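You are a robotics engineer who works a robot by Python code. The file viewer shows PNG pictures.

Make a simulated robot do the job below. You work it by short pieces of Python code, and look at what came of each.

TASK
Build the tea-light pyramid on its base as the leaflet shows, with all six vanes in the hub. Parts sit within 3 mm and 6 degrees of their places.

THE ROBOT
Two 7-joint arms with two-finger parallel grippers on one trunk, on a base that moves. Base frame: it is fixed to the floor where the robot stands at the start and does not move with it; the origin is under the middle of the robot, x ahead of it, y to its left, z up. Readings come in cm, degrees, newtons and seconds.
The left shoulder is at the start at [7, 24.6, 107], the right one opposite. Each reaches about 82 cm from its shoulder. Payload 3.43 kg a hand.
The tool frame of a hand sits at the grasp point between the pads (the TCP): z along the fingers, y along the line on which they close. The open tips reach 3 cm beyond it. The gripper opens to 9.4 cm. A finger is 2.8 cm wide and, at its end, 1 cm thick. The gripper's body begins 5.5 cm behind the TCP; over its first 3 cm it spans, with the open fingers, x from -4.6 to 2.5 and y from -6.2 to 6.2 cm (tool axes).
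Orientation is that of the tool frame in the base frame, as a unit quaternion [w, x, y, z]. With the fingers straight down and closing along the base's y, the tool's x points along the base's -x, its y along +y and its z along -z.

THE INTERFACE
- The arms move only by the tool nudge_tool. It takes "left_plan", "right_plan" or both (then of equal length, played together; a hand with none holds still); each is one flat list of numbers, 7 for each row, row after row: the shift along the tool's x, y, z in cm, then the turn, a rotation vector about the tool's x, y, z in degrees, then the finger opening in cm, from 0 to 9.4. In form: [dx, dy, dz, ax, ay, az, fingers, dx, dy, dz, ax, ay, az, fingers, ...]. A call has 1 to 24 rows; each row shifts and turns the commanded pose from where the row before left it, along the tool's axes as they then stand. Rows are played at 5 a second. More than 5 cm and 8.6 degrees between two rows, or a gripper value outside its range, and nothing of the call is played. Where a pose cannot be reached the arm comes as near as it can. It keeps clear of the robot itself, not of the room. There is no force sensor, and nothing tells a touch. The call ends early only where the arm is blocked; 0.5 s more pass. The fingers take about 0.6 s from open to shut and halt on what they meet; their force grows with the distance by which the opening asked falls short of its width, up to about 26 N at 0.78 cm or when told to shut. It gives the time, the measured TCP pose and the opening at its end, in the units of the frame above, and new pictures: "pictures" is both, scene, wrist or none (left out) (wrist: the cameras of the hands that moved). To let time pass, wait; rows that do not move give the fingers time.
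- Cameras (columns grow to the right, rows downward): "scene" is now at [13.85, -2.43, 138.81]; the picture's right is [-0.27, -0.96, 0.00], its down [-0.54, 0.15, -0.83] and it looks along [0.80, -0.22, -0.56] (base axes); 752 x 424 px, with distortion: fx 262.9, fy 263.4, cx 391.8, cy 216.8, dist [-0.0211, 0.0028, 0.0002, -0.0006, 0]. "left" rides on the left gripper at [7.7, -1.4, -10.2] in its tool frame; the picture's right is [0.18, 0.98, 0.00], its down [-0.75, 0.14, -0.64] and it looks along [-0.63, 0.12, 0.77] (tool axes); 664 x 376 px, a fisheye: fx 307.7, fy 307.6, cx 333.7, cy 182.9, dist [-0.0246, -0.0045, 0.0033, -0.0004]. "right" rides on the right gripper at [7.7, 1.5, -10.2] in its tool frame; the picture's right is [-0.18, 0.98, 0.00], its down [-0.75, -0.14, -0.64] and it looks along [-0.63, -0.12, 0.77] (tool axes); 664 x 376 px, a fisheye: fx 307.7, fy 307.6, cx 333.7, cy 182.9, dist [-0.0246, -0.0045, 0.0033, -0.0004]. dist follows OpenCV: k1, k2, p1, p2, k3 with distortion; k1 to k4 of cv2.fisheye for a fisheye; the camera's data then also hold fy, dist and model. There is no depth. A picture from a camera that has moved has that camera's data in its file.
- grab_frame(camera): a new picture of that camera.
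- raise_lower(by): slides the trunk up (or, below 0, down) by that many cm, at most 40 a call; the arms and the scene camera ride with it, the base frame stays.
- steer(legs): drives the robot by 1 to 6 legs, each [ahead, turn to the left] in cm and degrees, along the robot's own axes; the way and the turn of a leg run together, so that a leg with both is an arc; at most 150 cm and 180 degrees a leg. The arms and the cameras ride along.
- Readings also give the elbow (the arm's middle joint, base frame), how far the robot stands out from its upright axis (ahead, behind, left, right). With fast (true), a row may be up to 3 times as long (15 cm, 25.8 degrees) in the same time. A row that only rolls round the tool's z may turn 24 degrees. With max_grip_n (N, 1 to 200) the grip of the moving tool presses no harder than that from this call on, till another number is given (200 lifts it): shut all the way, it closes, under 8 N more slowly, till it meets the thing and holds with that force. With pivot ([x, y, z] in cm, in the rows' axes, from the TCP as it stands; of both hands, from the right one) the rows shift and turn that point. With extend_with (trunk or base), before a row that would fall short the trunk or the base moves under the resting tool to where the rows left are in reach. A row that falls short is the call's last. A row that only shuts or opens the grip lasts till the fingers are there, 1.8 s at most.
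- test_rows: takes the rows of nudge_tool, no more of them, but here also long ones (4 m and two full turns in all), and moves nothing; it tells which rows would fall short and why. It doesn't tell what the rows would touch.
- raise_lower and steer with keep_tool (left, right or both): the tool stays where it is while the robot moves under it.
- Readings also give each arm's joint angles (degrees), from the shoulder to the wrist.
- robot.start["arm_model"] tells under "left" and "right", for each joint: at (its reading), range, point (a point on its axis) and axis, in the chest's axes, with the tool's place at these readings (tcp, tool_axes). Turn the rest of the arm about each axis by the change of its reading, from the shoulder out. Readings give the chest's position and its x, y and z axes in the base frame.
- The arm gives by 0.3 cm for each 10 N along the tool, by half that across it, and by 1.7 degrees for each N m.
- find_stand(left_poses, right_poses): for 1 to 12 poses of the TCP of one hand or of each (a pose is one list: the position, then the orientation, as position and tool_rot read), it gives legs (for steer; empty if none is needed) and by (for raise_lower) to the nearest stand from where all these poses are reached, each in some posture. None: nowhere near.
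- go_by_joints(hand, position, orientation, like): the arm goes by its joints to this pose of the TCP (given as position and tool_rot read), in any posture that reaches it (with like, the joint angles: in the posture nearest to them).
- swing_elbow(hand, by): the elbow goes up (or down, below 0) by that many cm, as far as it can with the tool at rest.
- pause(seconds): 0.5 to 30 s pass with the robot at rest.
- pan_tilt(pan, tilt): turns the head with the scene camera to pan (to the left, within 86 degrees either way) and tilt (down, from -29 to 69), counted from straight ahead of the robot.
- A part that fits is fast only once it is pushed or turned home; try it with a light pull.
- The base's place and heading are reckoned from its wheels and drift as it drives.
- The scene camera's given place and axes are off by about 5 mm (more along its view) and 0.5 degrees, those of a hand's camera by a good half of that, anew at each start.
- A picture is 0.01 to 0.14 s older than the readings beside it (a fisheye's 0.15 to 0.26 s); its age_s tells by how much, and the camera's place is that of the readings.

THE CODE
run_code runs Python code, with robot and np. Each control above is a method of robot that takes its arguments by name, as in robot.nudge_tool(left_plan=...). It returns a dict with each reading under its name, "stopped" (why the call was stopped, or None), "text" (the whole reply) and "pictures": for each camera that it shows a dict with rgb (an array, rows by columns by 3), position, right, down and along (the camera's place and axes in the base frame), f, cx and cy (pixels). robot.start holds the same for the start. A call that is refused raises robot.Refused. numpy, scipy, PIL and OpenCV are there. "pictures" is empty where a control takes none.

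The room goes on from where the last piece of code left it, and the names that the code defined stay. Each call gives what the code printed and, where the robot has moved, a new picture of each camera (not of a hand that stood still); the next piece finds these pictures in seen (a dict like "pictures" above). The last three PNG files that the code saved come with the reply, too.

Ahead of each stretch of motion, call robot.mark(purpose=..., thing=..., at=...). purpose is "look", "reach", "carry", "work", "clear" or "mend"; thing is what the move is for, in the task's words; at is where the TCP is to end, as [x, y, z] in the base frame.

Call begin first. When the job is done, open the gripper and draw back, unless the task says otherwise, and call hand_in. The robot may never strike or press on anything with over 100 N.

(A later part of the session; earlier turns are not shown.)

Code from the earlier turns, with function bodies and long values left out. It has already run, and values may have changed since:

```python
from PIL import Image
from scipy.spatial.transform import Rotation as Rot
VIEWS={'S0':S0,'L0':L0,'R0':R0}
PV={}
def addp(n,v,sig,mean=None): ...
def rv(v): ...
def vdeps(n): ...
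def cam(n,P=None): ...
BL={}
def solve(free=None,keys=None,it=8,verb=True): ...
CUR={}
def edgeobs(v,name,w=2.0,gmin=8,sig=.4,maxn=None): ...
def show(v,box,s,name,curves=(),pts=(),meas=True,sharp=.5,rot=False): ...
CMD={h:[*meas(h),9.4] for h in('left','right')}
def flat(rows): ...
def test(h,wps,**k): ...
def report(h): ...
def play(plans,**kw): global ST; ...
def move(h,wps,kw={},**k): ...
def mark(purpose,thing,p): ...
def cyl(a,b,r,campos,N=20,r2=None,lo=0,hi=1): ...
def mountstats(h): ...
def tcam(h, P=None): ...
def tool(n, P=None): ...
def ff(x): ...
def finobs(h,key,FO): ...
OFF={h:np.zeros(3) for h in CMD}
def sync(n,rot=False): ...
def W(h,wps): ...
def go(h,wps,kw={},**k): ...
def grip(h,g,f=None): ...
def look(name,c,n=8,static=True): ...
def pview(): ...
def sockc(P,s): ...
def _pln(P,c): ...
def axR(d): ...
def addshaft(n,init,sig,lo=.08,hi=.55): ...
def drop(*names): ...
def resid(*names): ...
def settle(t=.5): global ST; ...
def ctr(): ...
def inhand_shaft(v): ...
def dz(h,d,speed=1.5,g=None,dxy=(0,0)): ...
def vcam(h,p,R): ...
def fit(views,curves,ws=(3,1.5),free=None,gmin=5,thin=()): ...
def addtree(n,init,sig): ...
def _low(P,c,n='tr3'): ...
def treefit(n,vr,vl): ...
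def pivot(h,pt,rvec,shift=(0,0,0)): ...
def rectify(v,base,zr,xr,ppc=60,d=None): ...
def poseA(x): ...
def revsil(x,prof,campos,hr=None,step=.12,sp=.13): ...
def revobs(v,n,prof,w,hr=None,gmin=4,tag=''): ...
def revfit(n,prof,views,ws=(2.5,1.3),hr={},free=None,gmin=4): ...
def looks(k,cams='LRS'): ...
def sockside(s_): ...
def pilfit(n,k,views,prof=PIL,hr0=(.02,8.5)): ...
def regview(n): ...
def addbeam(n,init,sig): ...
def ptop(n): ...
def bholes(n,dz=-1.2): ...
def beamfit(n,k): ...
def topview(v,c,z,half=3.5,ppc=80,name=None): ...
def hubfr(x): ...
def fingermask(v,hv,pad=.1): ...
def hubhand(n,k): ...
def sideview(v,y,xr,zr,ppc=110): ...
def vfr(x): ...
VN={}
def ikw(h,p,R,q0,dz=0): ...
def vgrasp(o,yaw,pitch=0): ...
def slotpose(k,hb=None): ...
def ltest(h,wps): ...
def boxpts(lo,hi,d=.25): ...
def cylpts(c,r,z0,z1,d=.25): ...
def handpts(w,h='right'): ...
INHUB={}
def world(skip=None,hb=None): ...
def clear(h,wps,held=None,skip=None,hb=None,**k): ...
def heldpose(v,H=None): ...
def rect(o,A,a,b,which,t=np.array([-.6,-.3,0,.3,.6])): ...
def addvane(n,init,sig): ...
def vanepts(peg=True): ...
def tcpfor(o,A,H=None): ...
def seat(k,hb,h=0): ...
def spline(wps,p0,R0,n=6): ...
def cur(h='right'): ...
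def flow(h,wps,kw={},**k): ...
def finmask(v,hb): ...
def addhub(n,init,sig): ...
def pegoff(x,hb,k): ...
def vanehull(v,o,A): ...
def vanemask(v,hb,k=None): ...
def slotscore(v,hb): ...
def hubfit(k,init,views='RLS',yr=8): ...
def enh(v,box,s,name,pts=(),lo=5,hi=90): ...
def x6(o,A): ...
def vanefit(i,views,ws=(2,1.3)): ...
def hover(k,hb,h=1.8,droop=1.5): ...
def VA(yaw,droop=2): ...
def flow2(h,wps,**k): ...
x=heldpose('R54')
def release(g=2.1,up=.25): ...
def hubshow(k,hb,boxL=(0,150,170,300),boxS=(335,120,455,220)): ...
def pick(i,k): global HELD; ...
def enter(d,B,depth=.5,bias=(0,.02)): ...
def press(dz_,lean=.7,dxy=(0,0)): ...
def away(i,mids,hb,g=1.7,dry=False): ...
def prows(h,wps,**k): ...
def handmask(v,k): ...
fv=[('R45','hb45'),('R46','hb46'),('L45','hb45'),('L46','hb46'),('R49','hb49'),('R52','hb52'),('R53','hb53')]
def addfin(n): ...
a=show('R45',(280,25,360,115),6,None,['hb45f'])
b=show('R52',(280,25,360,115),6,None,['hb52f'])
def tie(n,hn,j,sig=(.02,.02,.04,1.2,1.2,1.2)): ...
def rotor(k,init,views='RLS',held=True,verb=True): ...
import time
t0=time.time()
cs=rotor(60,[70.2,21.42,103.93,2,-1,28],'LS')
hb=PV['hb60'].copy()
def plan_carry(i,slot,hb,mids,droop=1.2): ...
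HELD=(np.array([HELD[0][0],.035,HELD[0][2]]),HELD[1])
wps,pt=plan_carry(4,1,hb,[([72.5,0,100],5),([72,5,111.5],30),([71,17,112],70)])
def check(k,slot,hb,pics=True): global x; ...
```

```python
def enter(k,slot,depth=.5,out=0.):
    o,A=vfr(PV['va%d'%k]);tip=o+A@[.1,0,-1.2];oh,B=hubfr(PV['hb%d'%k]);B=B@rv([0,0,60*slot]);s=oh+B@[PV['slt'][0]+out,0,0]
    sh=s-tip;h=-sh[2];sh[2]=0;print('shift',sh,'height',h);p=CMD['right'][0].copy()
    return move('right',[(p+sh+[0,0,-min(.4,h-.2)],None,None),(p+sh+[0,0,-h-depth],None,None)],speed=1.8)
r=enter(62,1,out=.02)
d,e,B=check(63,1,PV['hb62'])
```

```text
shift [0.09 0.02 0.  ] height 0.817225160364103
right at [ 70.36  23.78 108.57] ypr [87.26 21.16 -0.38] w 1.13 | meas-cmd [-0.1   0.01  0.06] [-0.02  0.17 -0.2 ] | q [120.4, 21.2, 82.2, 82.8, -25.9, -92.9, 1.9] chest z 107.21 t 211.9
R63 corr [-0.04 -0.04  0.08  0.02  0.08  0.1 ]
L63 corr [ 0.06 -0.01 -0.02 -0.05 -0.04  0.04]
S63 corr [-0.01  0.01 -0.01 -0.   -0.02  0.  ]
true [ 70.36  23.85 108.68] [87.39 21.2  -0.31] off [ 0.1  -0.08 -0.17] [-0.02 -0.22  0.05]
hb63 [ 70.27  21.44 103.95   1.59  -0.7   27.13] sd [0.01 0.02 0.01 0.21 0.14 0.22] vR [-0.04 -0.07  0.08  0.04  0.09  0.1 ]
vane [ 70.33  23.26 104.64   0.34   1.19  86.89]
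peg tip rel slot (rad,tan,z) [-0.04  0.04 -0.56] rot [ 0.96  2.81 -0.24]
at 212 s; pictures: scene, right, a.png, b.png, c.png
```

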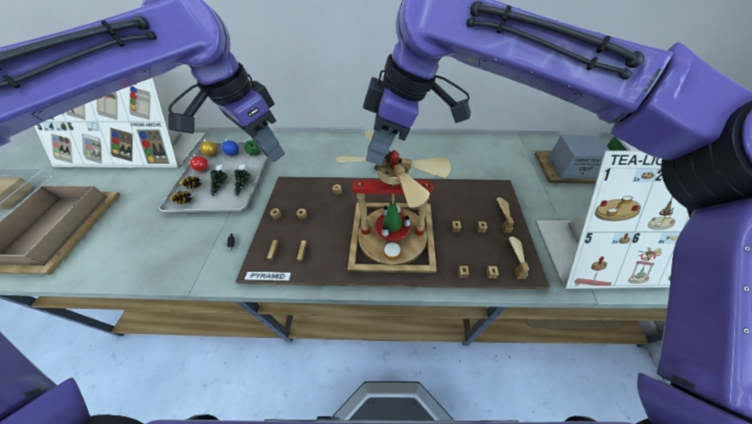

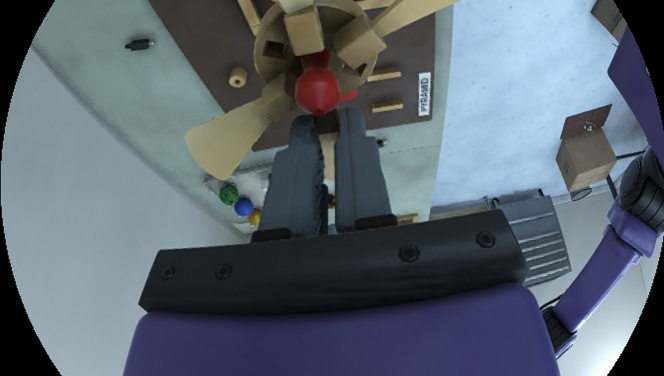

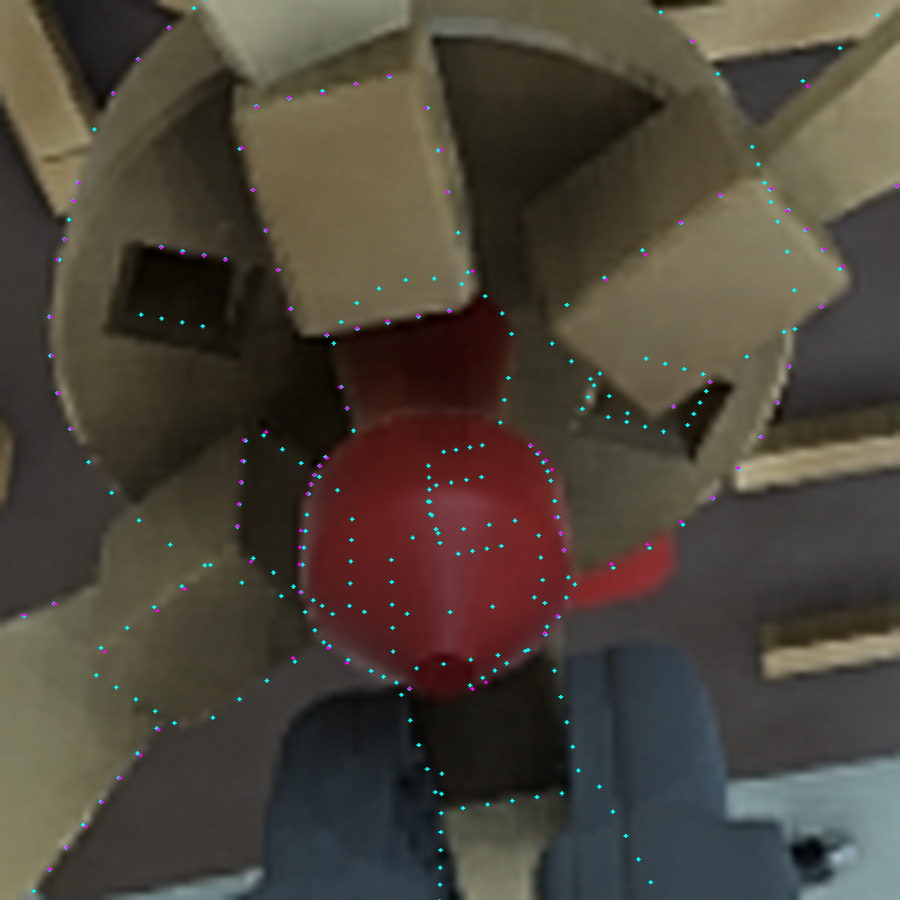

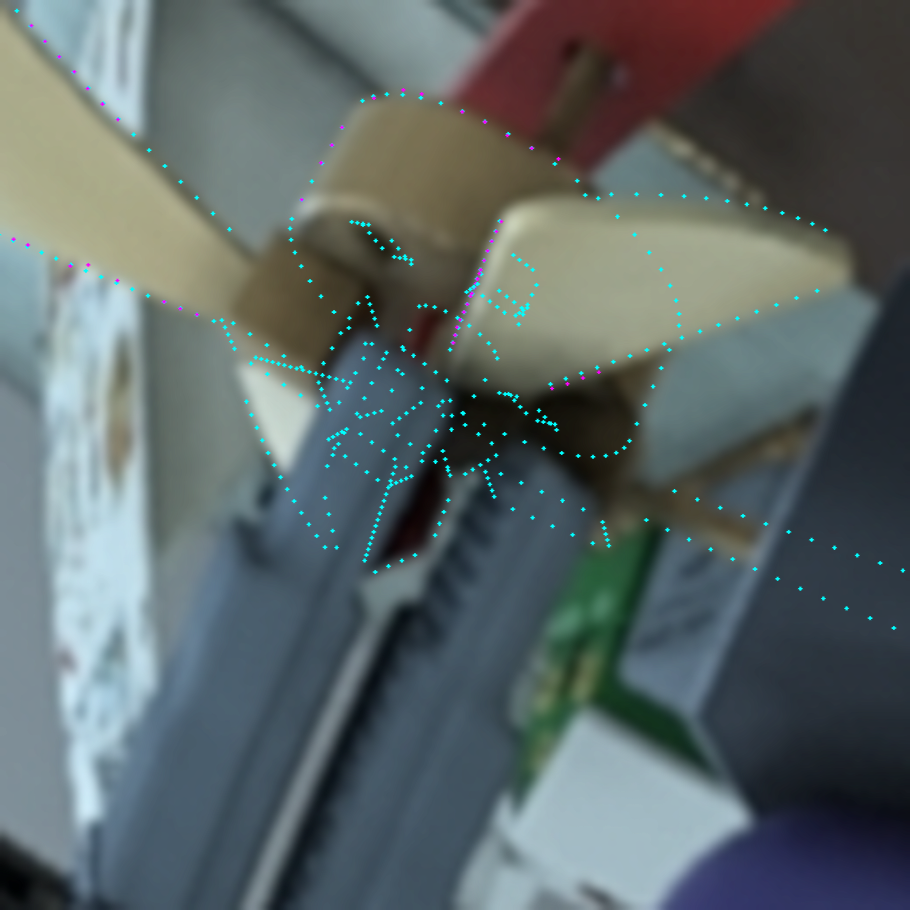

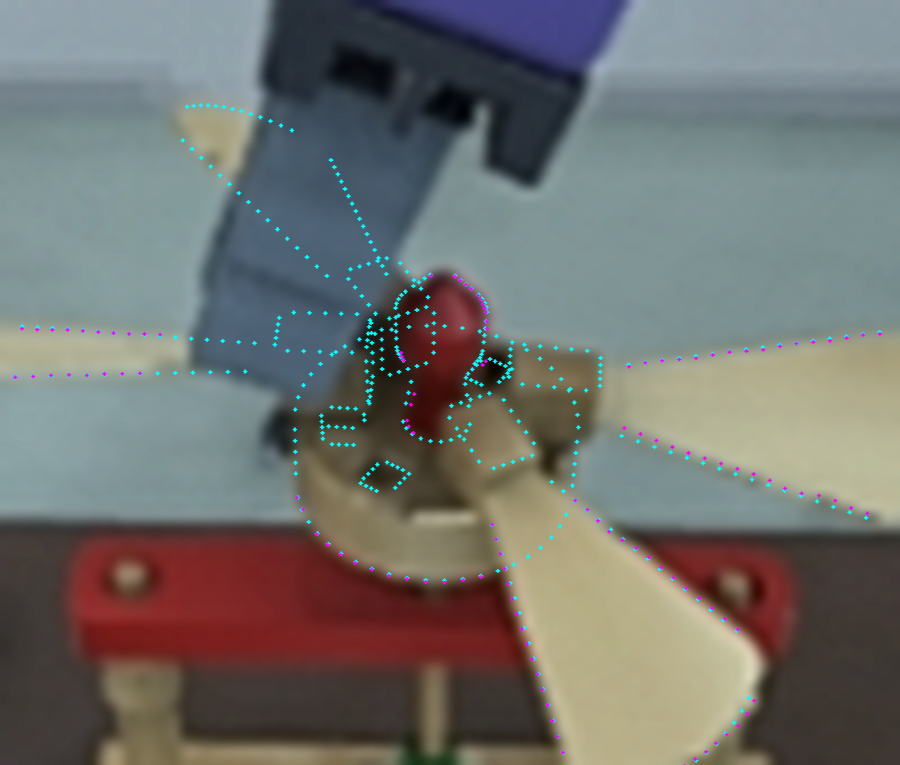

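```python
r=press(.86,lean=.8,dxy=(0,.08))
h0=PV['hb63'].copy();h0[:2]+=[0,.08];h0[3:5]=[-2.5,0]
d,e,B=check(64,1,h0)
```

```text
right at [ 70.3   24.02 107.89] ypr [87.38 20.47 -0.35] w 1.13 | meas-cmd [-0.16  0.11  0.24] [ 0.09  0.18 -0.08] | q [120.2, 21.0, 81.5, 83.4, -26.7, -92.2, 1.8] chest z 107.22 t 213.9
R64 corr [ 0.07 -0.03  0.09  0.08 -0.01  0.06]
L64 corr [ 0.04 -0.01 -0.01 -0.09 -0.01  0.04]
S64 corr [-0.01  0.01 -0.01 -0.   -0.03 -0.  ]
true [ 70.35  24.02 107.98] [87.48 20.57 -0.42] off [ 0.11 -0.1  -0.33] [-0.18 -0.1   0.01]
hb64 [ 70.23  21.52 103.96  -4.29  -0.02  27.12] sd [0.01 0.02 0.01 0.24 0.13 0.27] vR [ 0.06 -0.06  0.04  0.14 -0.03  0.05]
vane [ 70.32  23.37 103.87  -0.15   2.57  87.11]
peg tip rel slot (rad,tan,z) [ 0.07  0.01 -1.15] rot [ 0.09 -1.71 -0.01]
at 214 s; pictures: scene, right, a.png, b.png, c.png
```

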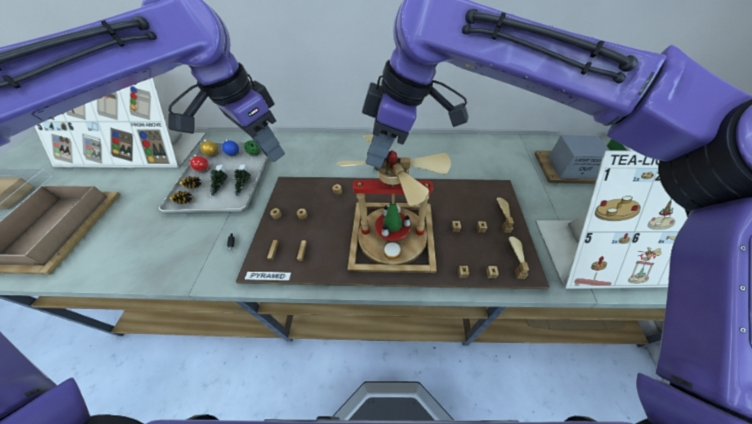

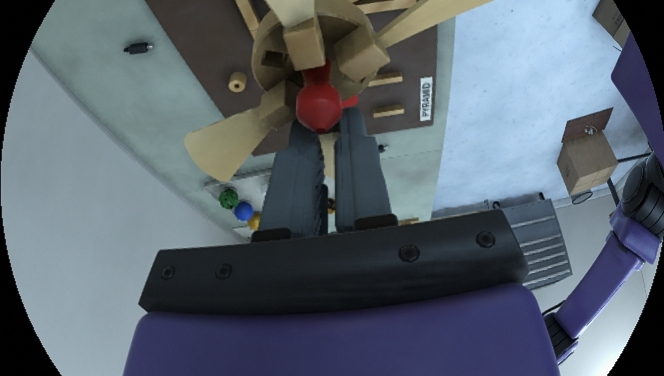

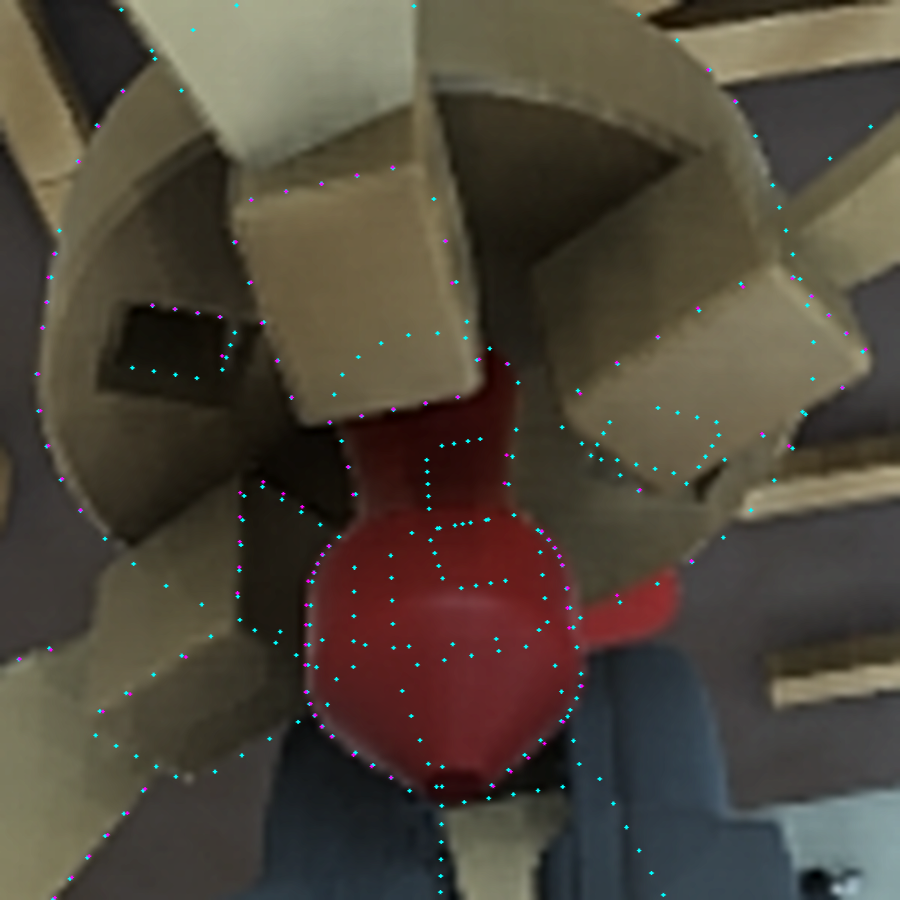

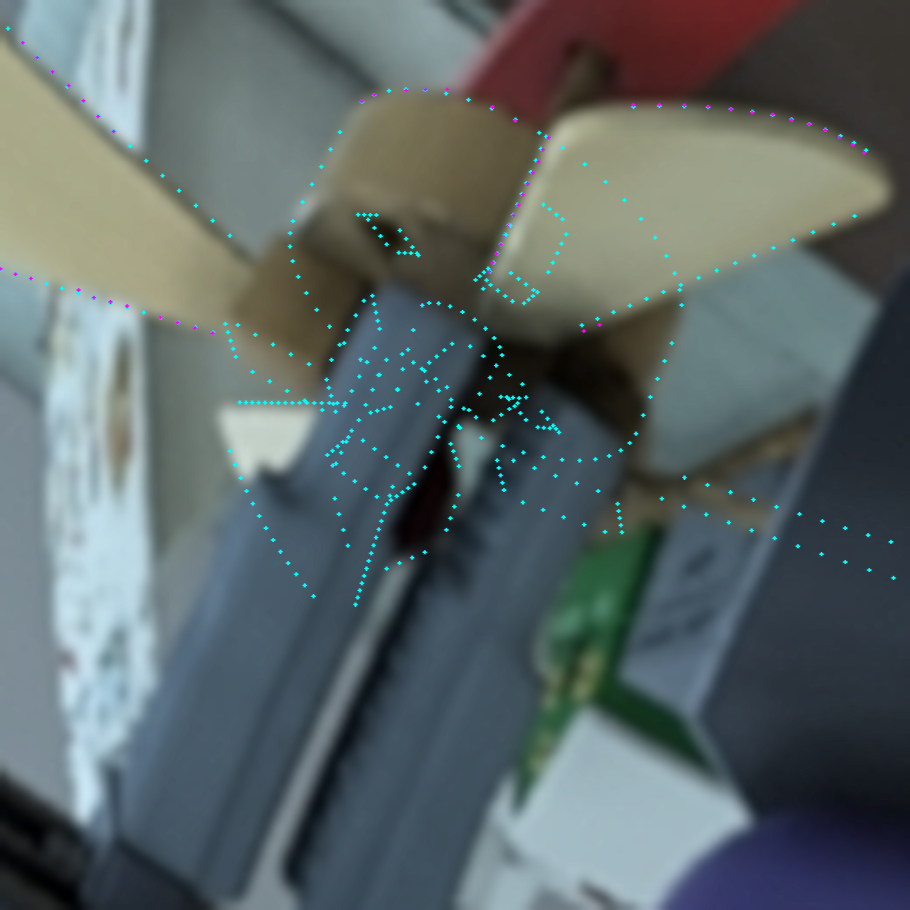

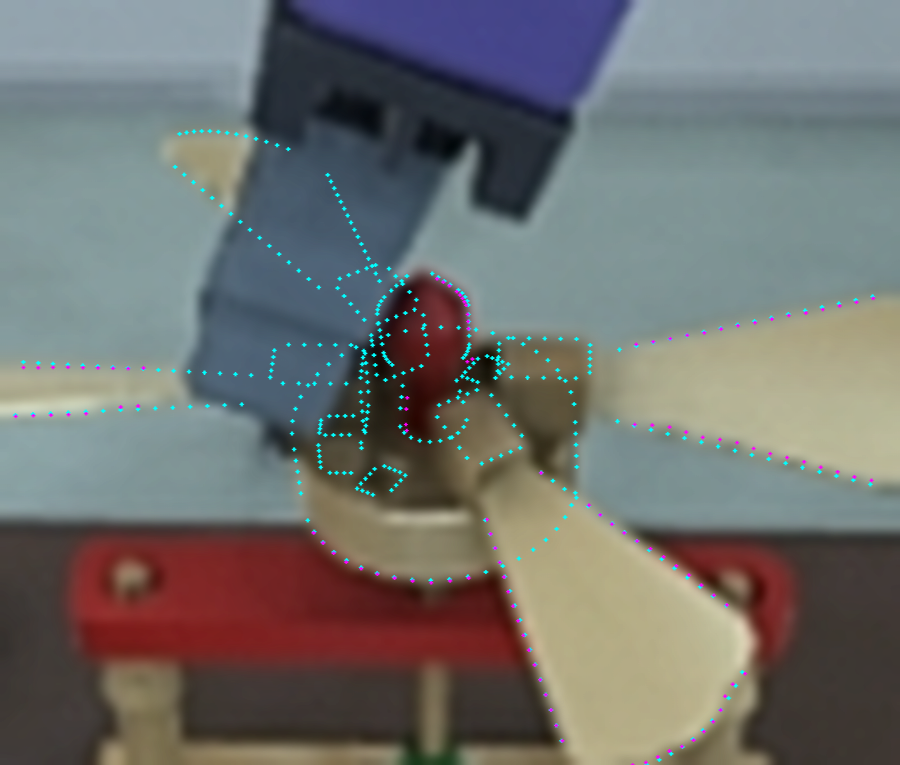

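```python
INHUB[1]=4;HELD=None
hb=np.array([70.25,21.52,103.94,-1,0,27.1])
wps,pg,p0=away(5,[([71,10,115],55),([73,-6,106],10)],hb,g=1.55)
```

```text
clearances: {'hand-frame': (3.95, 0), 'hand-hub': (1.52, 0), 'hand-finial': (0.76, 0), 'hand-in0': (0.34, 0), 'hand-in3': (2.18, 0), 'hand-in4': (3.32, 0), 'hand-in1': (0.15, 0), 'hand-vn2': (3.89, 69)}
24 [1.55 1.55 1.55 1.55 1.55 1.55 1.55 2.1  2.1  2.1  2.1  2.1  2.1  2.1  2.1  2.1  2.1  2.1  2.1  2.1  2.1  2.1  2.1  2.1 ]
every row is in reach
at 214 s; pictures: scene
```

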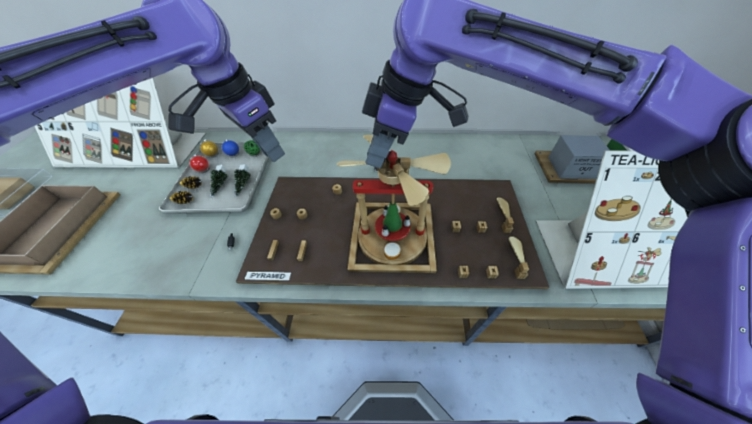

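```python
mark('clear','vane',p0+[0,0,5])
release(1.55)
mark('reach','vane',pg)
r=flow2('right',wps,vmax=17,a0=12)
looks(65,'RLS');sync('R65')
print(PV['vn5']);v=vanefit(5,['R65'])
show('R65',(250,10,420,190),5,'a.png',VN[5])
cs=rotor(65,hb,'LS')
show('L65',(0,150,170,300),6,'b.png',cs);show('S65',(325,120,465,220),8,'c.png',cs)
```

```text
right at [ 70.3   24.03 107.94] ypr [87.38 20.47 -0.35] w 1.51 | meas-cmd [-0.17  0.12  0.04] [ 0.09  0.18 -0.08] | q [120.3, 20.9, 81.5, 83.3, -26.4, -92.3, 1.9] chest z 107.21 t 215.0
right at [73.01 -7.56 89.93] ypr [-0.3  19.79  0.1 ] w 2.13 | meas-cmd [-0.17 -0.02  0.11] [ 0.09  0.21 -0.13] | q [129.2, 62.6, 46.4, 113.8, -72.0, -73.7, 69.7] chest z 106.98 t 220.5
R65 corr [ 0.04 -0.03  0.01  0.03  0.    0.03]
L65 corr [ 0.05 -0.   -0.   -0.09  0.    0.03]
S65 corr [ 0.02 -0.    0.    0.01  0.01  0.  ]
true [73.04 -7.58 89.96] [-0.23 19.86  0.16] off [ 0.14  0.04 -0.14] [-0.15 -0.14  0.04]
[72.46 -7.56 83.4  -0.6   1.72 -0.14]
vn5 [72.47 -7.54 83.4  -0.29  2.17 -0.5 ]
hb65 [ 70.26  21.51 103.93  -0.29   0.48  26.59] sd [0.01 0.02 0.02 0.49 0.34 0.47] vR [ 0.04 -0.03  0.01  0.03  0.    0.03]
at 221 s; pictures: scene, right, a.png, b.png, c.png
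```

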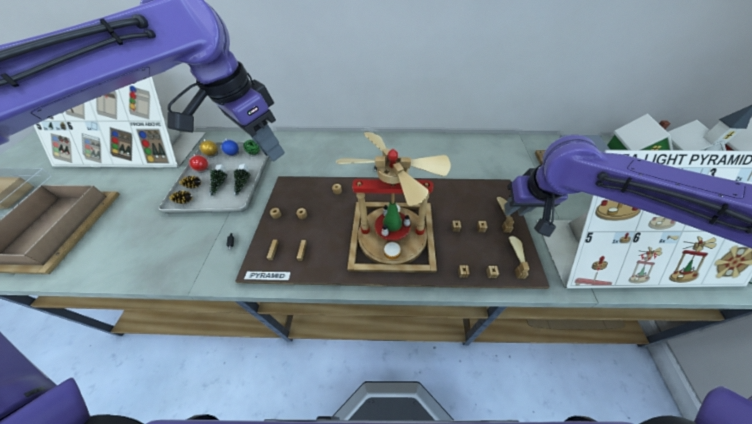

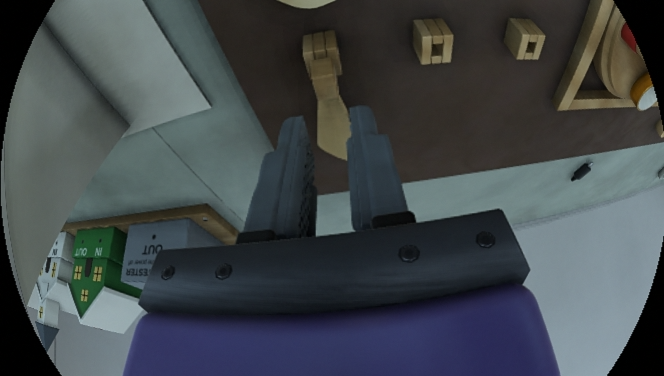

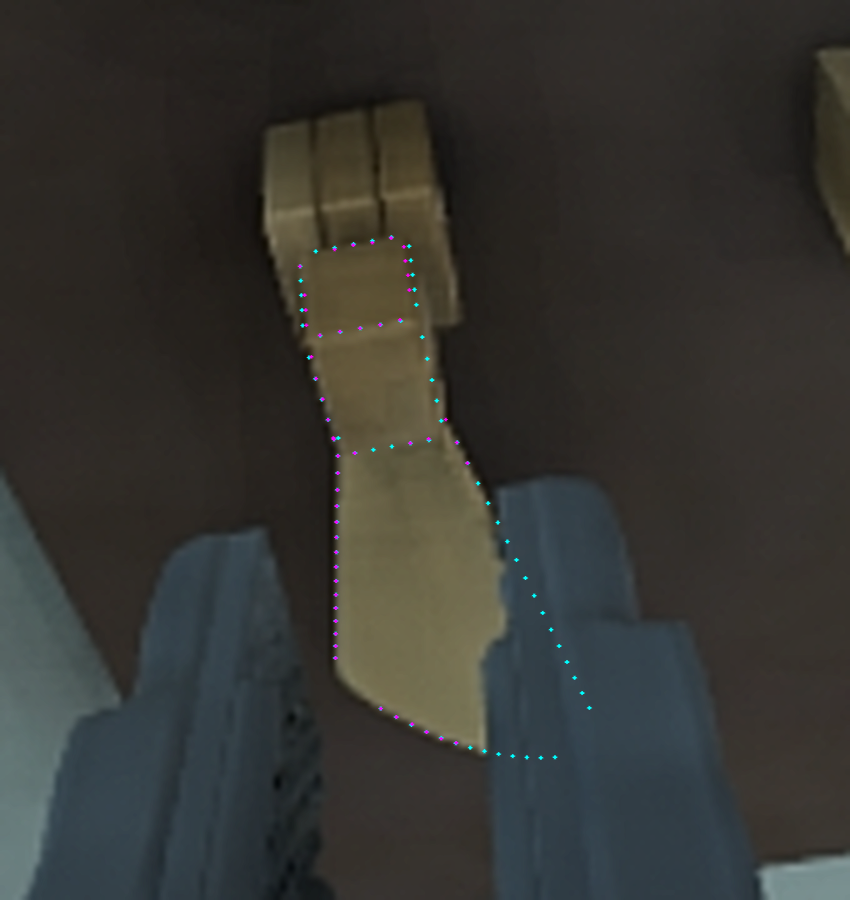

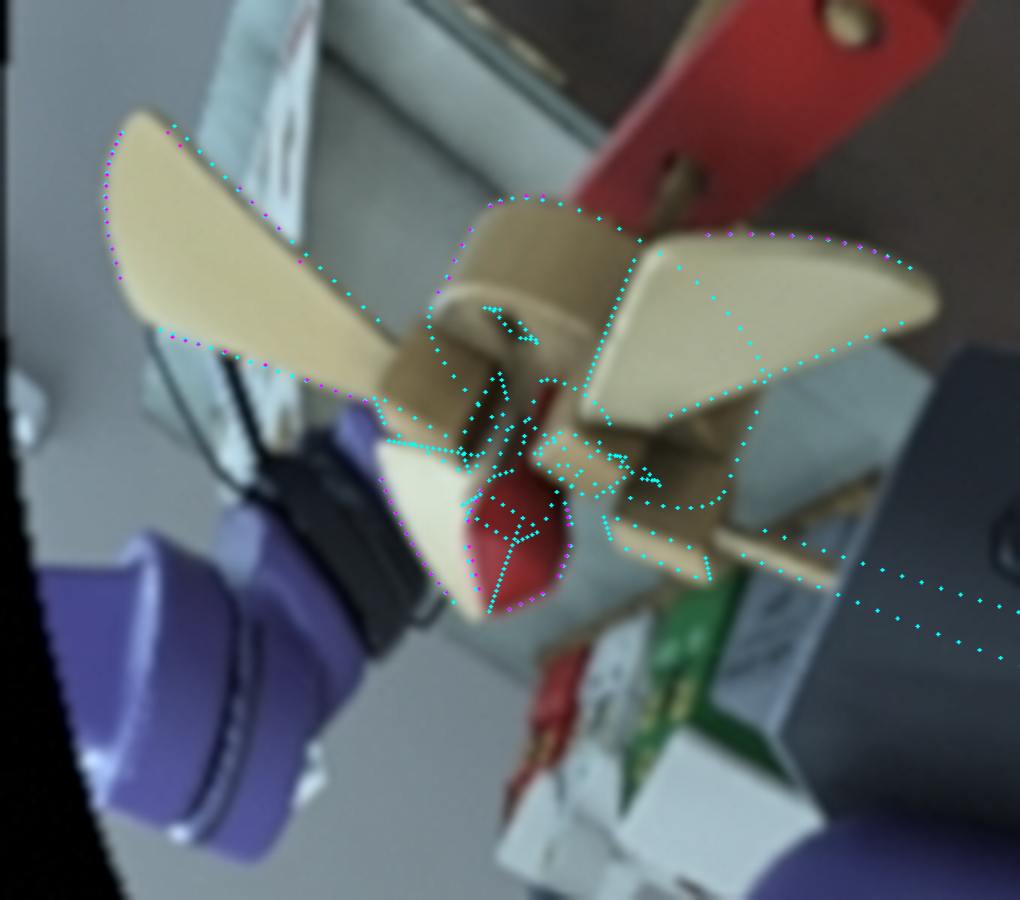

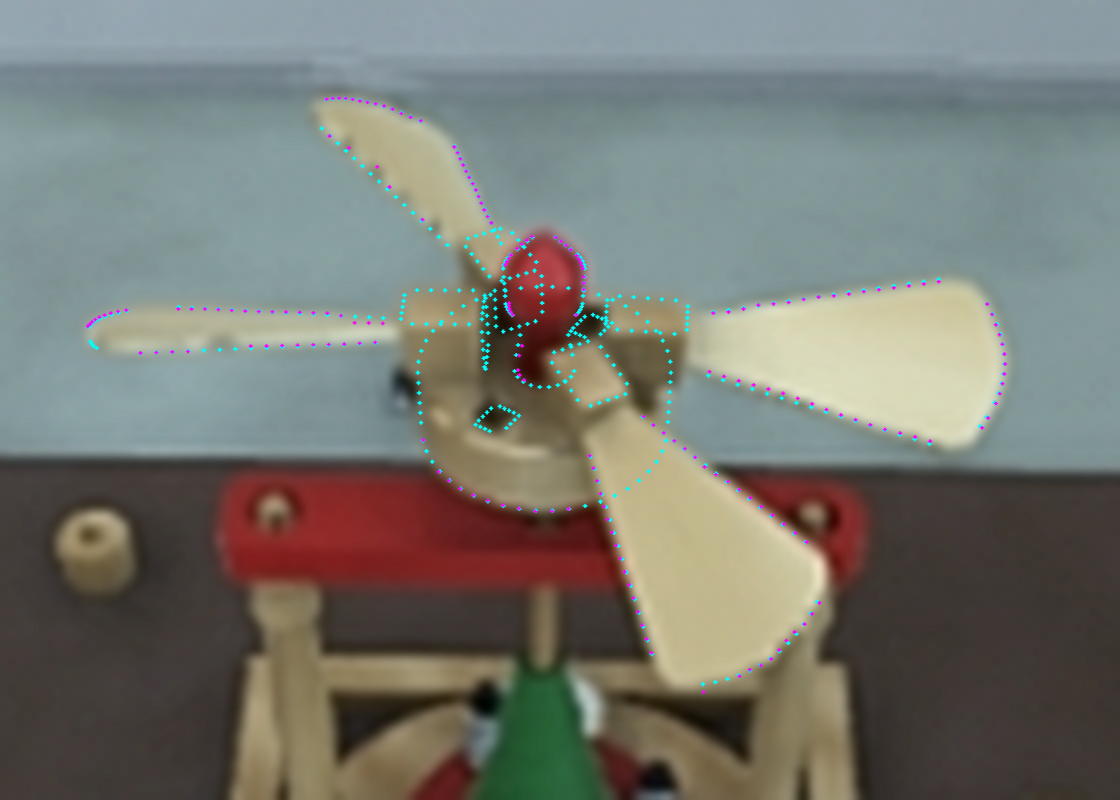

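```python
OFF['right'][0]=.1;OFF['right'][1]=.02
pick(5,66)
HELD=(np.array([HELD[0][0],.04,HELD[0][2]]),HELD[1])
hb=PV['hb65'].copy()
wps,pt=plan_carry(5,5,hb,[([72.8,-5,99],-3),([73.5,5,111],-18),([73,15,111.5],-30)],droop=1.5)
```

```text
right at [73.13 -7.48 87.46] ypr [-0.79 19.91  0.2 ] w 1.13 | meas-cmd [-0.13  0.05  0.16] [ 0.19  0.09 -0.22] | q [126.7, 61.7, 45.0, 113.6, -75.8, -69.9, 70.6] chest z 106.98 t 223.5
R66 corr [ 0.03 -0.11  0.   -0.03  0.08  0.02]
true [73.15 -7.58 87.46] [-0.72 19.86  0.14] off [ 0.1   0.05 -0.16] [-0.13 -0.14  0.17]
vn5 [72.47 -7.54 83.4  -0.24  2.19 -0.54]
held [2.02 0.02 3.59]
[ 71.77  20.52 105.72] -33.40914743188464
clearances: {'vane-vn2': (3.63, 0), 'vane-finial': (0.47, 69), 'hand-finial': (1.17, 69), 'vane-in0': (0.54, 69), 'vane-in4': (0.52, 69), 'vane-in3': (1.83, 69), 'vane-in1': (1.84, 69), 'vane-hub': (0.6, 69), 'hand-in0': (1.31, 69), 'hand-in4': (1.24, 69), 'hand-hub': (2.54, 69), 'hand-in3': (2.66, 69), 'hand-in1': (2.69, 69), 'vane-frame': (2.87, 69)}
23 3.9494754447131997
every row is in reach
at 224 s; pictures: scene, right, a.png
```

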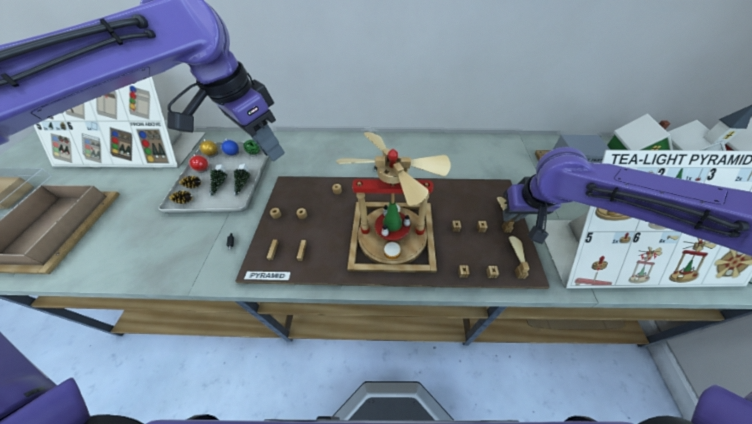

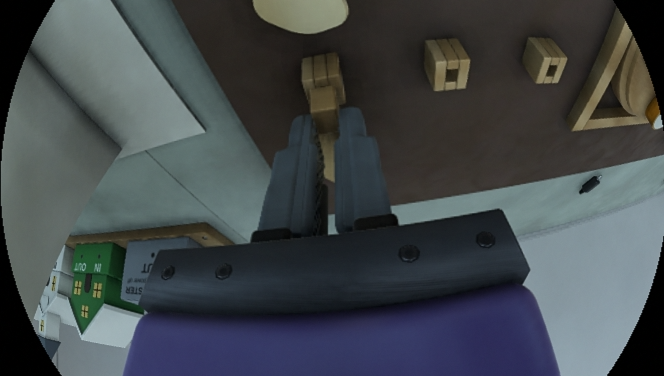

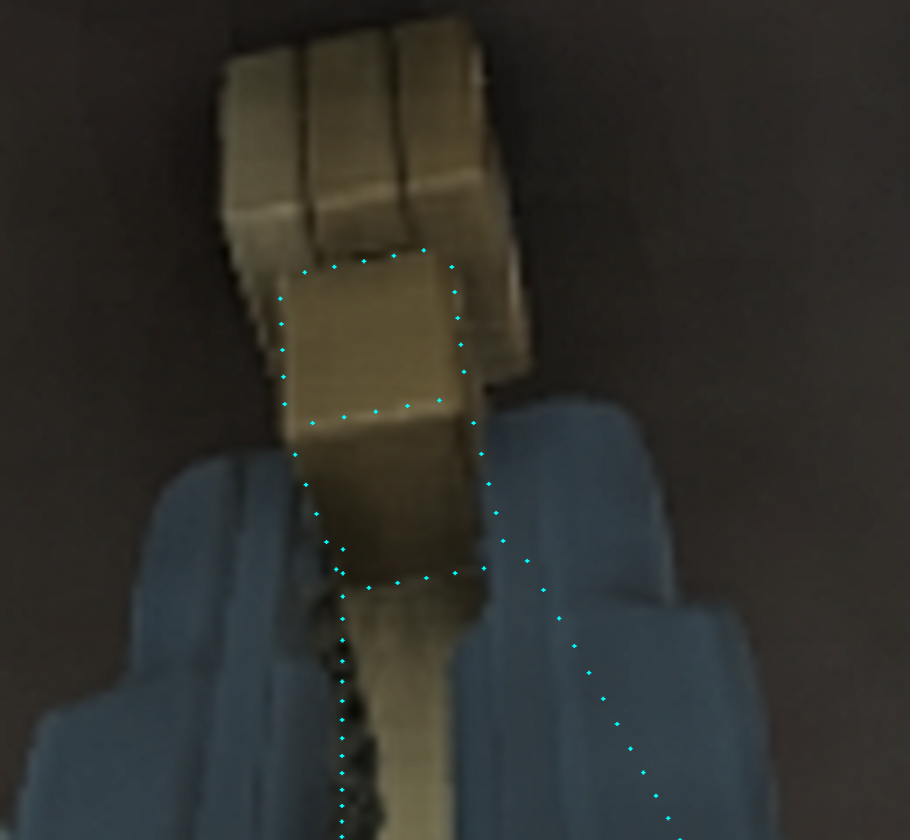

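```python
HELD=(np.array([HELD[0][0],.03,HELD[0][2]]),HELD[1])
mark('carry','vane',pt)
OFF['right']=np.array([.06,0,-.06])
r=flow2('right',wps,vmax=17,a0=12,a1=8)
d,e,B=check(67,5,hb)
```

```text
right at [ 72.42  20.11 109.81] ypr [-33.31  20.26   0.22] w 1.13 | meas-cmd [0.06 0.03 0.09] [0.02 0.32 0.32] | q [145.3, 3.1, 54.3, 79.6, -20.6, -97.0, 119.2] chest z 106.86 t 229.2
R67 corr [ 0.01  0.01  0.05 -0.03 -0.06 -0.02]
L67 corr [ 0.05 -0.02 -0.02 -0.04 -0.05  0.04]
S67 corr [ 0.    0.01  0.01 -0.    0.   -0.  ]
true [ 72.46  20.13 109.85] [-33.36  20.35   0.28] off [-0.1  -0.05 -0.13] [-0.02 -0.22 -0.29]
hb67 [ 70.29  21.52 103.95   0.05   0.77  26.45] sd [0.01 0.02 0.01 0.24 0.22 0.24] vR [-0.11 -0.1   0.04  0.04 -0.18  0.02]
vane [ 71.85  20.45 105.79  -0.02   1.1  -32.97]
peg tip rel slot (rad,tan,z) [ 0.04 -0.04  0.67] rot [0.36 0.42 0.59]
at 230 s; pictures: scene, right, a.png, b.png, c.png
```

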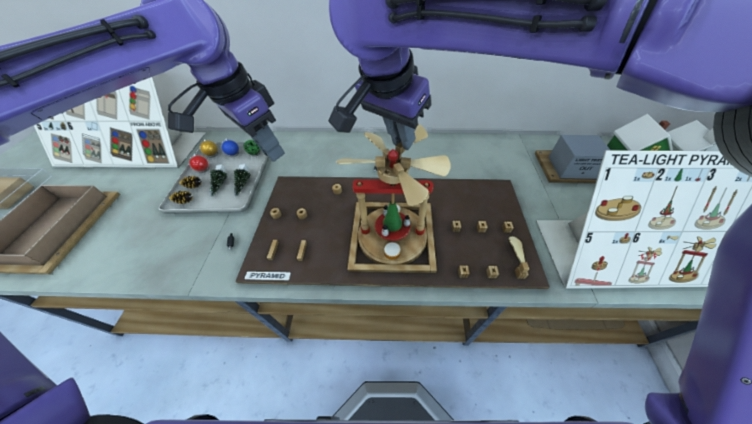

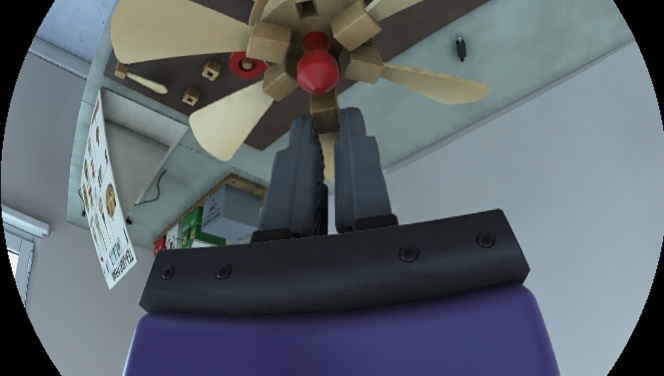

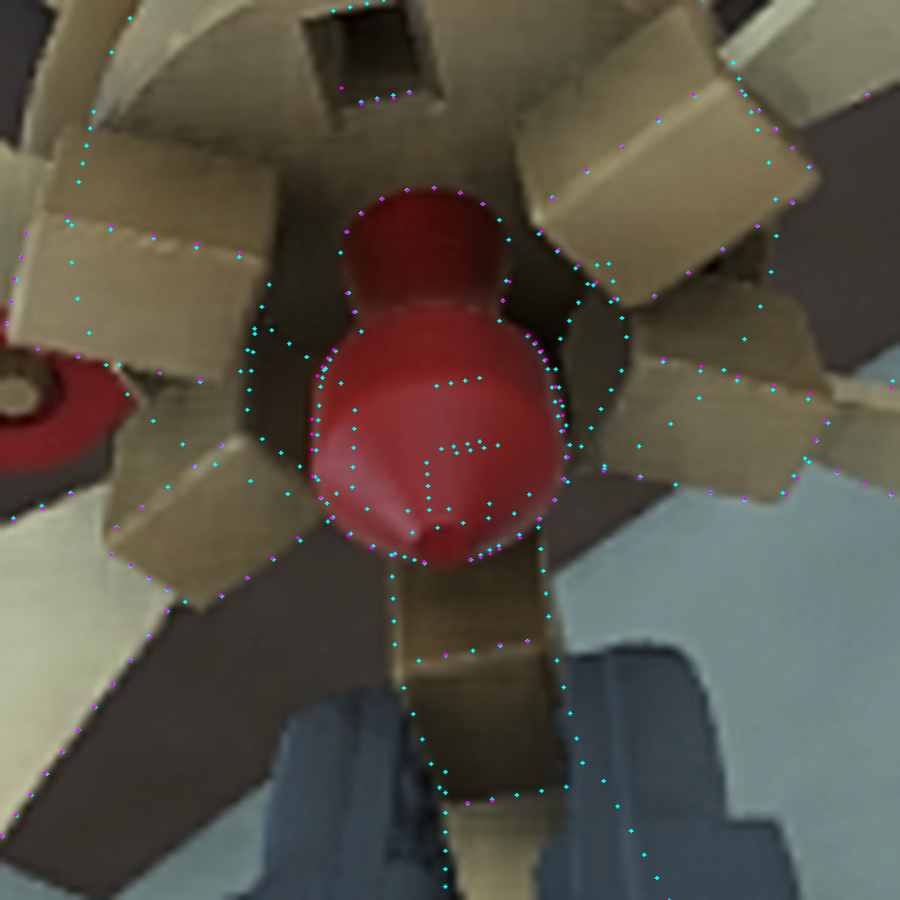

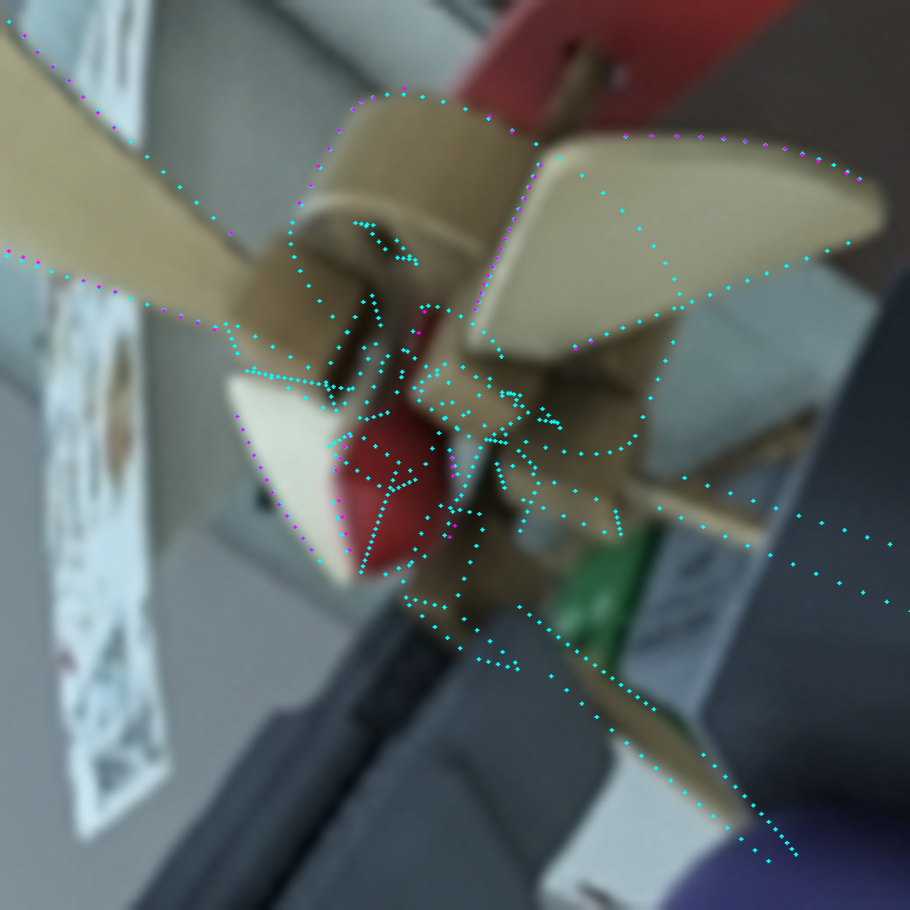

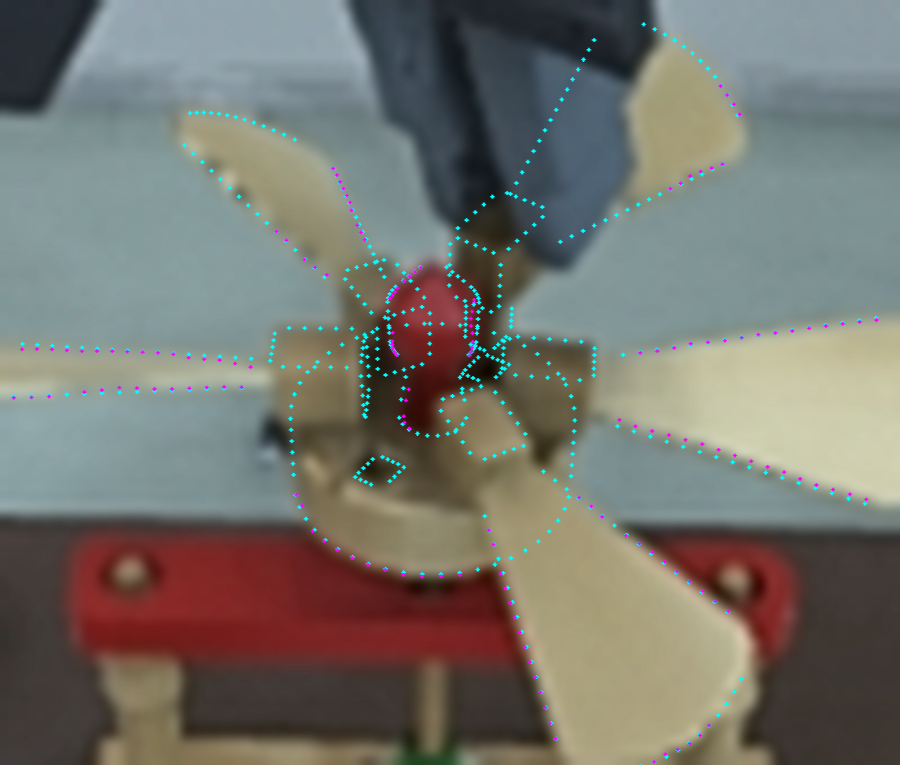

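```python
r=enter(67,5,out=.02)
d,e,B=check(68,5,PV['hb67'],pics=False)
cs=None;show('R68',(215,0,425,170),5,'a.png')
```

```text
shift [0.   0.04 0.  ] height 0.6647656259086574
right at [ 72.38  20.26 108.78] ypr [-33.94  20.4    0.28] w 1.13 | meas-cmd [0.01 0.13 0.22] [-0.01  0.17 -0.3 ] | q [144.1, 3.0, 54.5, 80.3, -22.1, -96.1, 120.4] chest z 106.88 t 231.2
R68 corr [ 0.1   0.03  0.01 -0.04 -0.08  0.1 ]
L68 corr [ 0.06 -0.02 -0.01 -0.05 -0.04  0.04]
S68 corr [-0.    0.01 -0.   -0.   -0.01 -0.  ]
true [ 72.51  20.28 108.76] [-33.82  20.4    0.19] off [-0.14 -0.16 -0.2 ] [ 0.08 -0.23  0.2 ]
hb68 [ 70.38  21.59 103.94   0.9    0.95  26.84] sd [0.01 0.02 0.01 0.23 0.21 0.23] vR [-0.01 -0.04  0.    0.   -0.18  0.11]
vane [ 71.92  20.62 104.7   -0.13   1.33 -33.51]
peg tip rel slot (rad,tan,z) [-0.03  0.02 -0.39] rot [-0.36  0.04 -0.35]
at 232 s; pictures: scene, right, a.png
```

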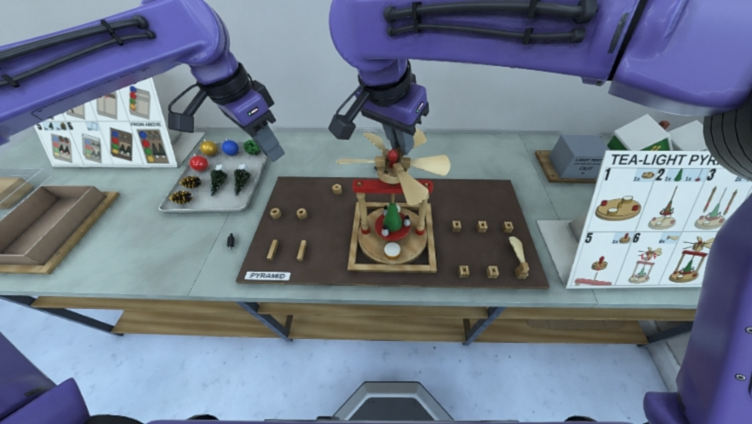

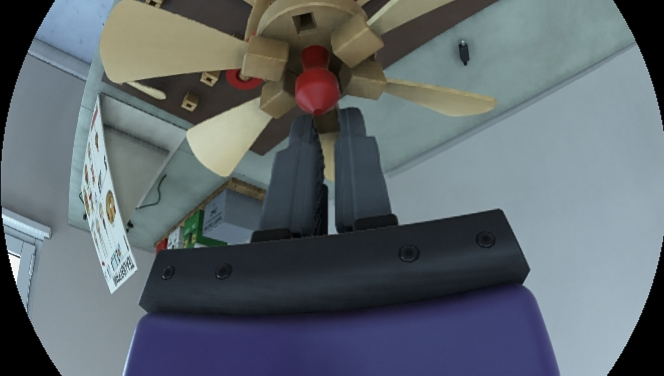

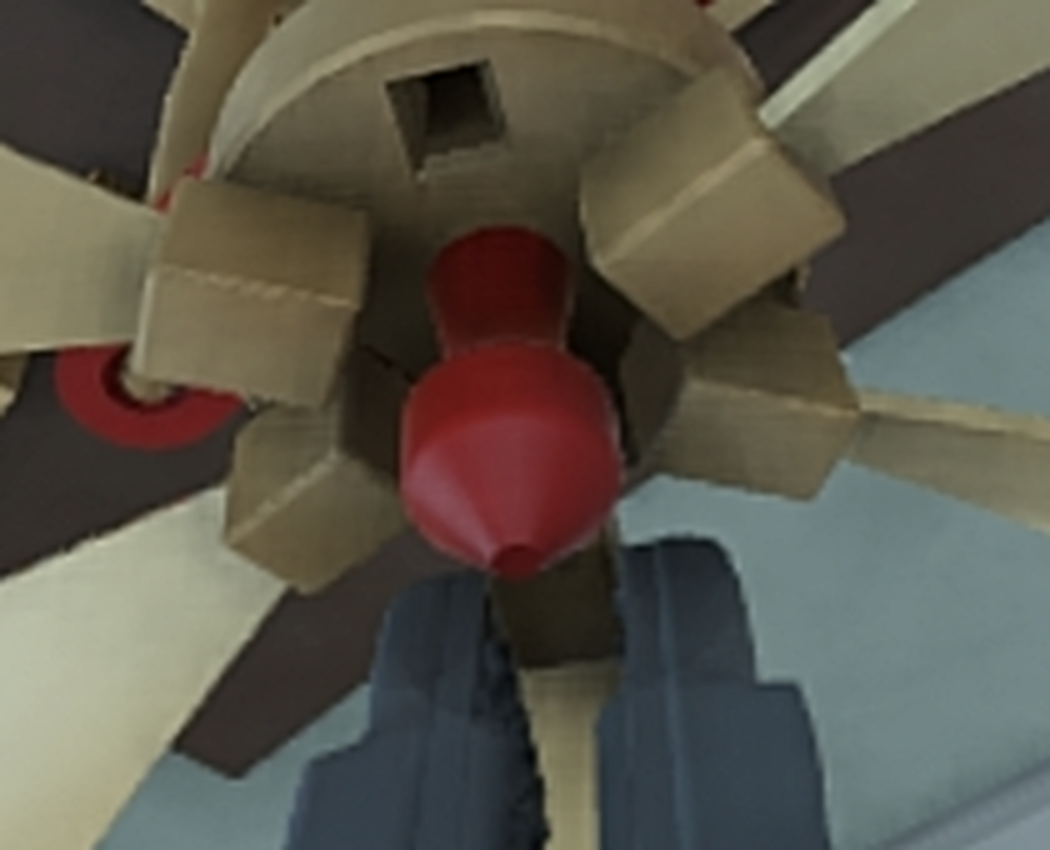

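```python
r=press(.92,lean=.9,dxy=(-.07,-.08))
h0=PV['hb68'].copy();h0[:2]+=[-.07,-.08];h0[3:5]=[2,3]
d,e,B=check(69,5,h0)
```

```text
right at [ 72.28  20.01 107.93] ypr [-34.02  19.57   0.42] w 1.13 | meas-cmd [-0.08 -0.    0.3 ] [ 0.06  0.05 -0.33] | q [143.9, 3.7, 54.2, 81.7, -22.6, -94.6, 120.2] chest z 106.89 t 233.0
R69 corr [ 0.05  0.01  0.01 -0.01 -0.05  0.06]
L69 corr [ 0.05 -0.01 -0.01 -0.08 -0.    0.04]
S69 corr [ 0. -0.  0. -0. -0.  0.]
true [ 72.39  20.02 107.93] [-33.95  19.69   0.46] off [-0.03 -0.01 -0.3 ] [-0.03  0.07  0.24]
hb69 [ 70.22  21.46 103.95   3.     2.9   26.79] sd [0.01 0.02 0.01 0.21 0.2  0.21] vR [-0.08 -0.01  0.08  0.05 -0.14  0.05]
vane [ 71.73  20.46 103.95   0.14   2.09 -33.53]
peg tip rel slot (rad,tan,z) [ 0.03 -0.03 -1.07] rot [-0.77 -1.98 -0.34]
at 234 s; pictures: scene, right, a.png, b.png, c.png
```

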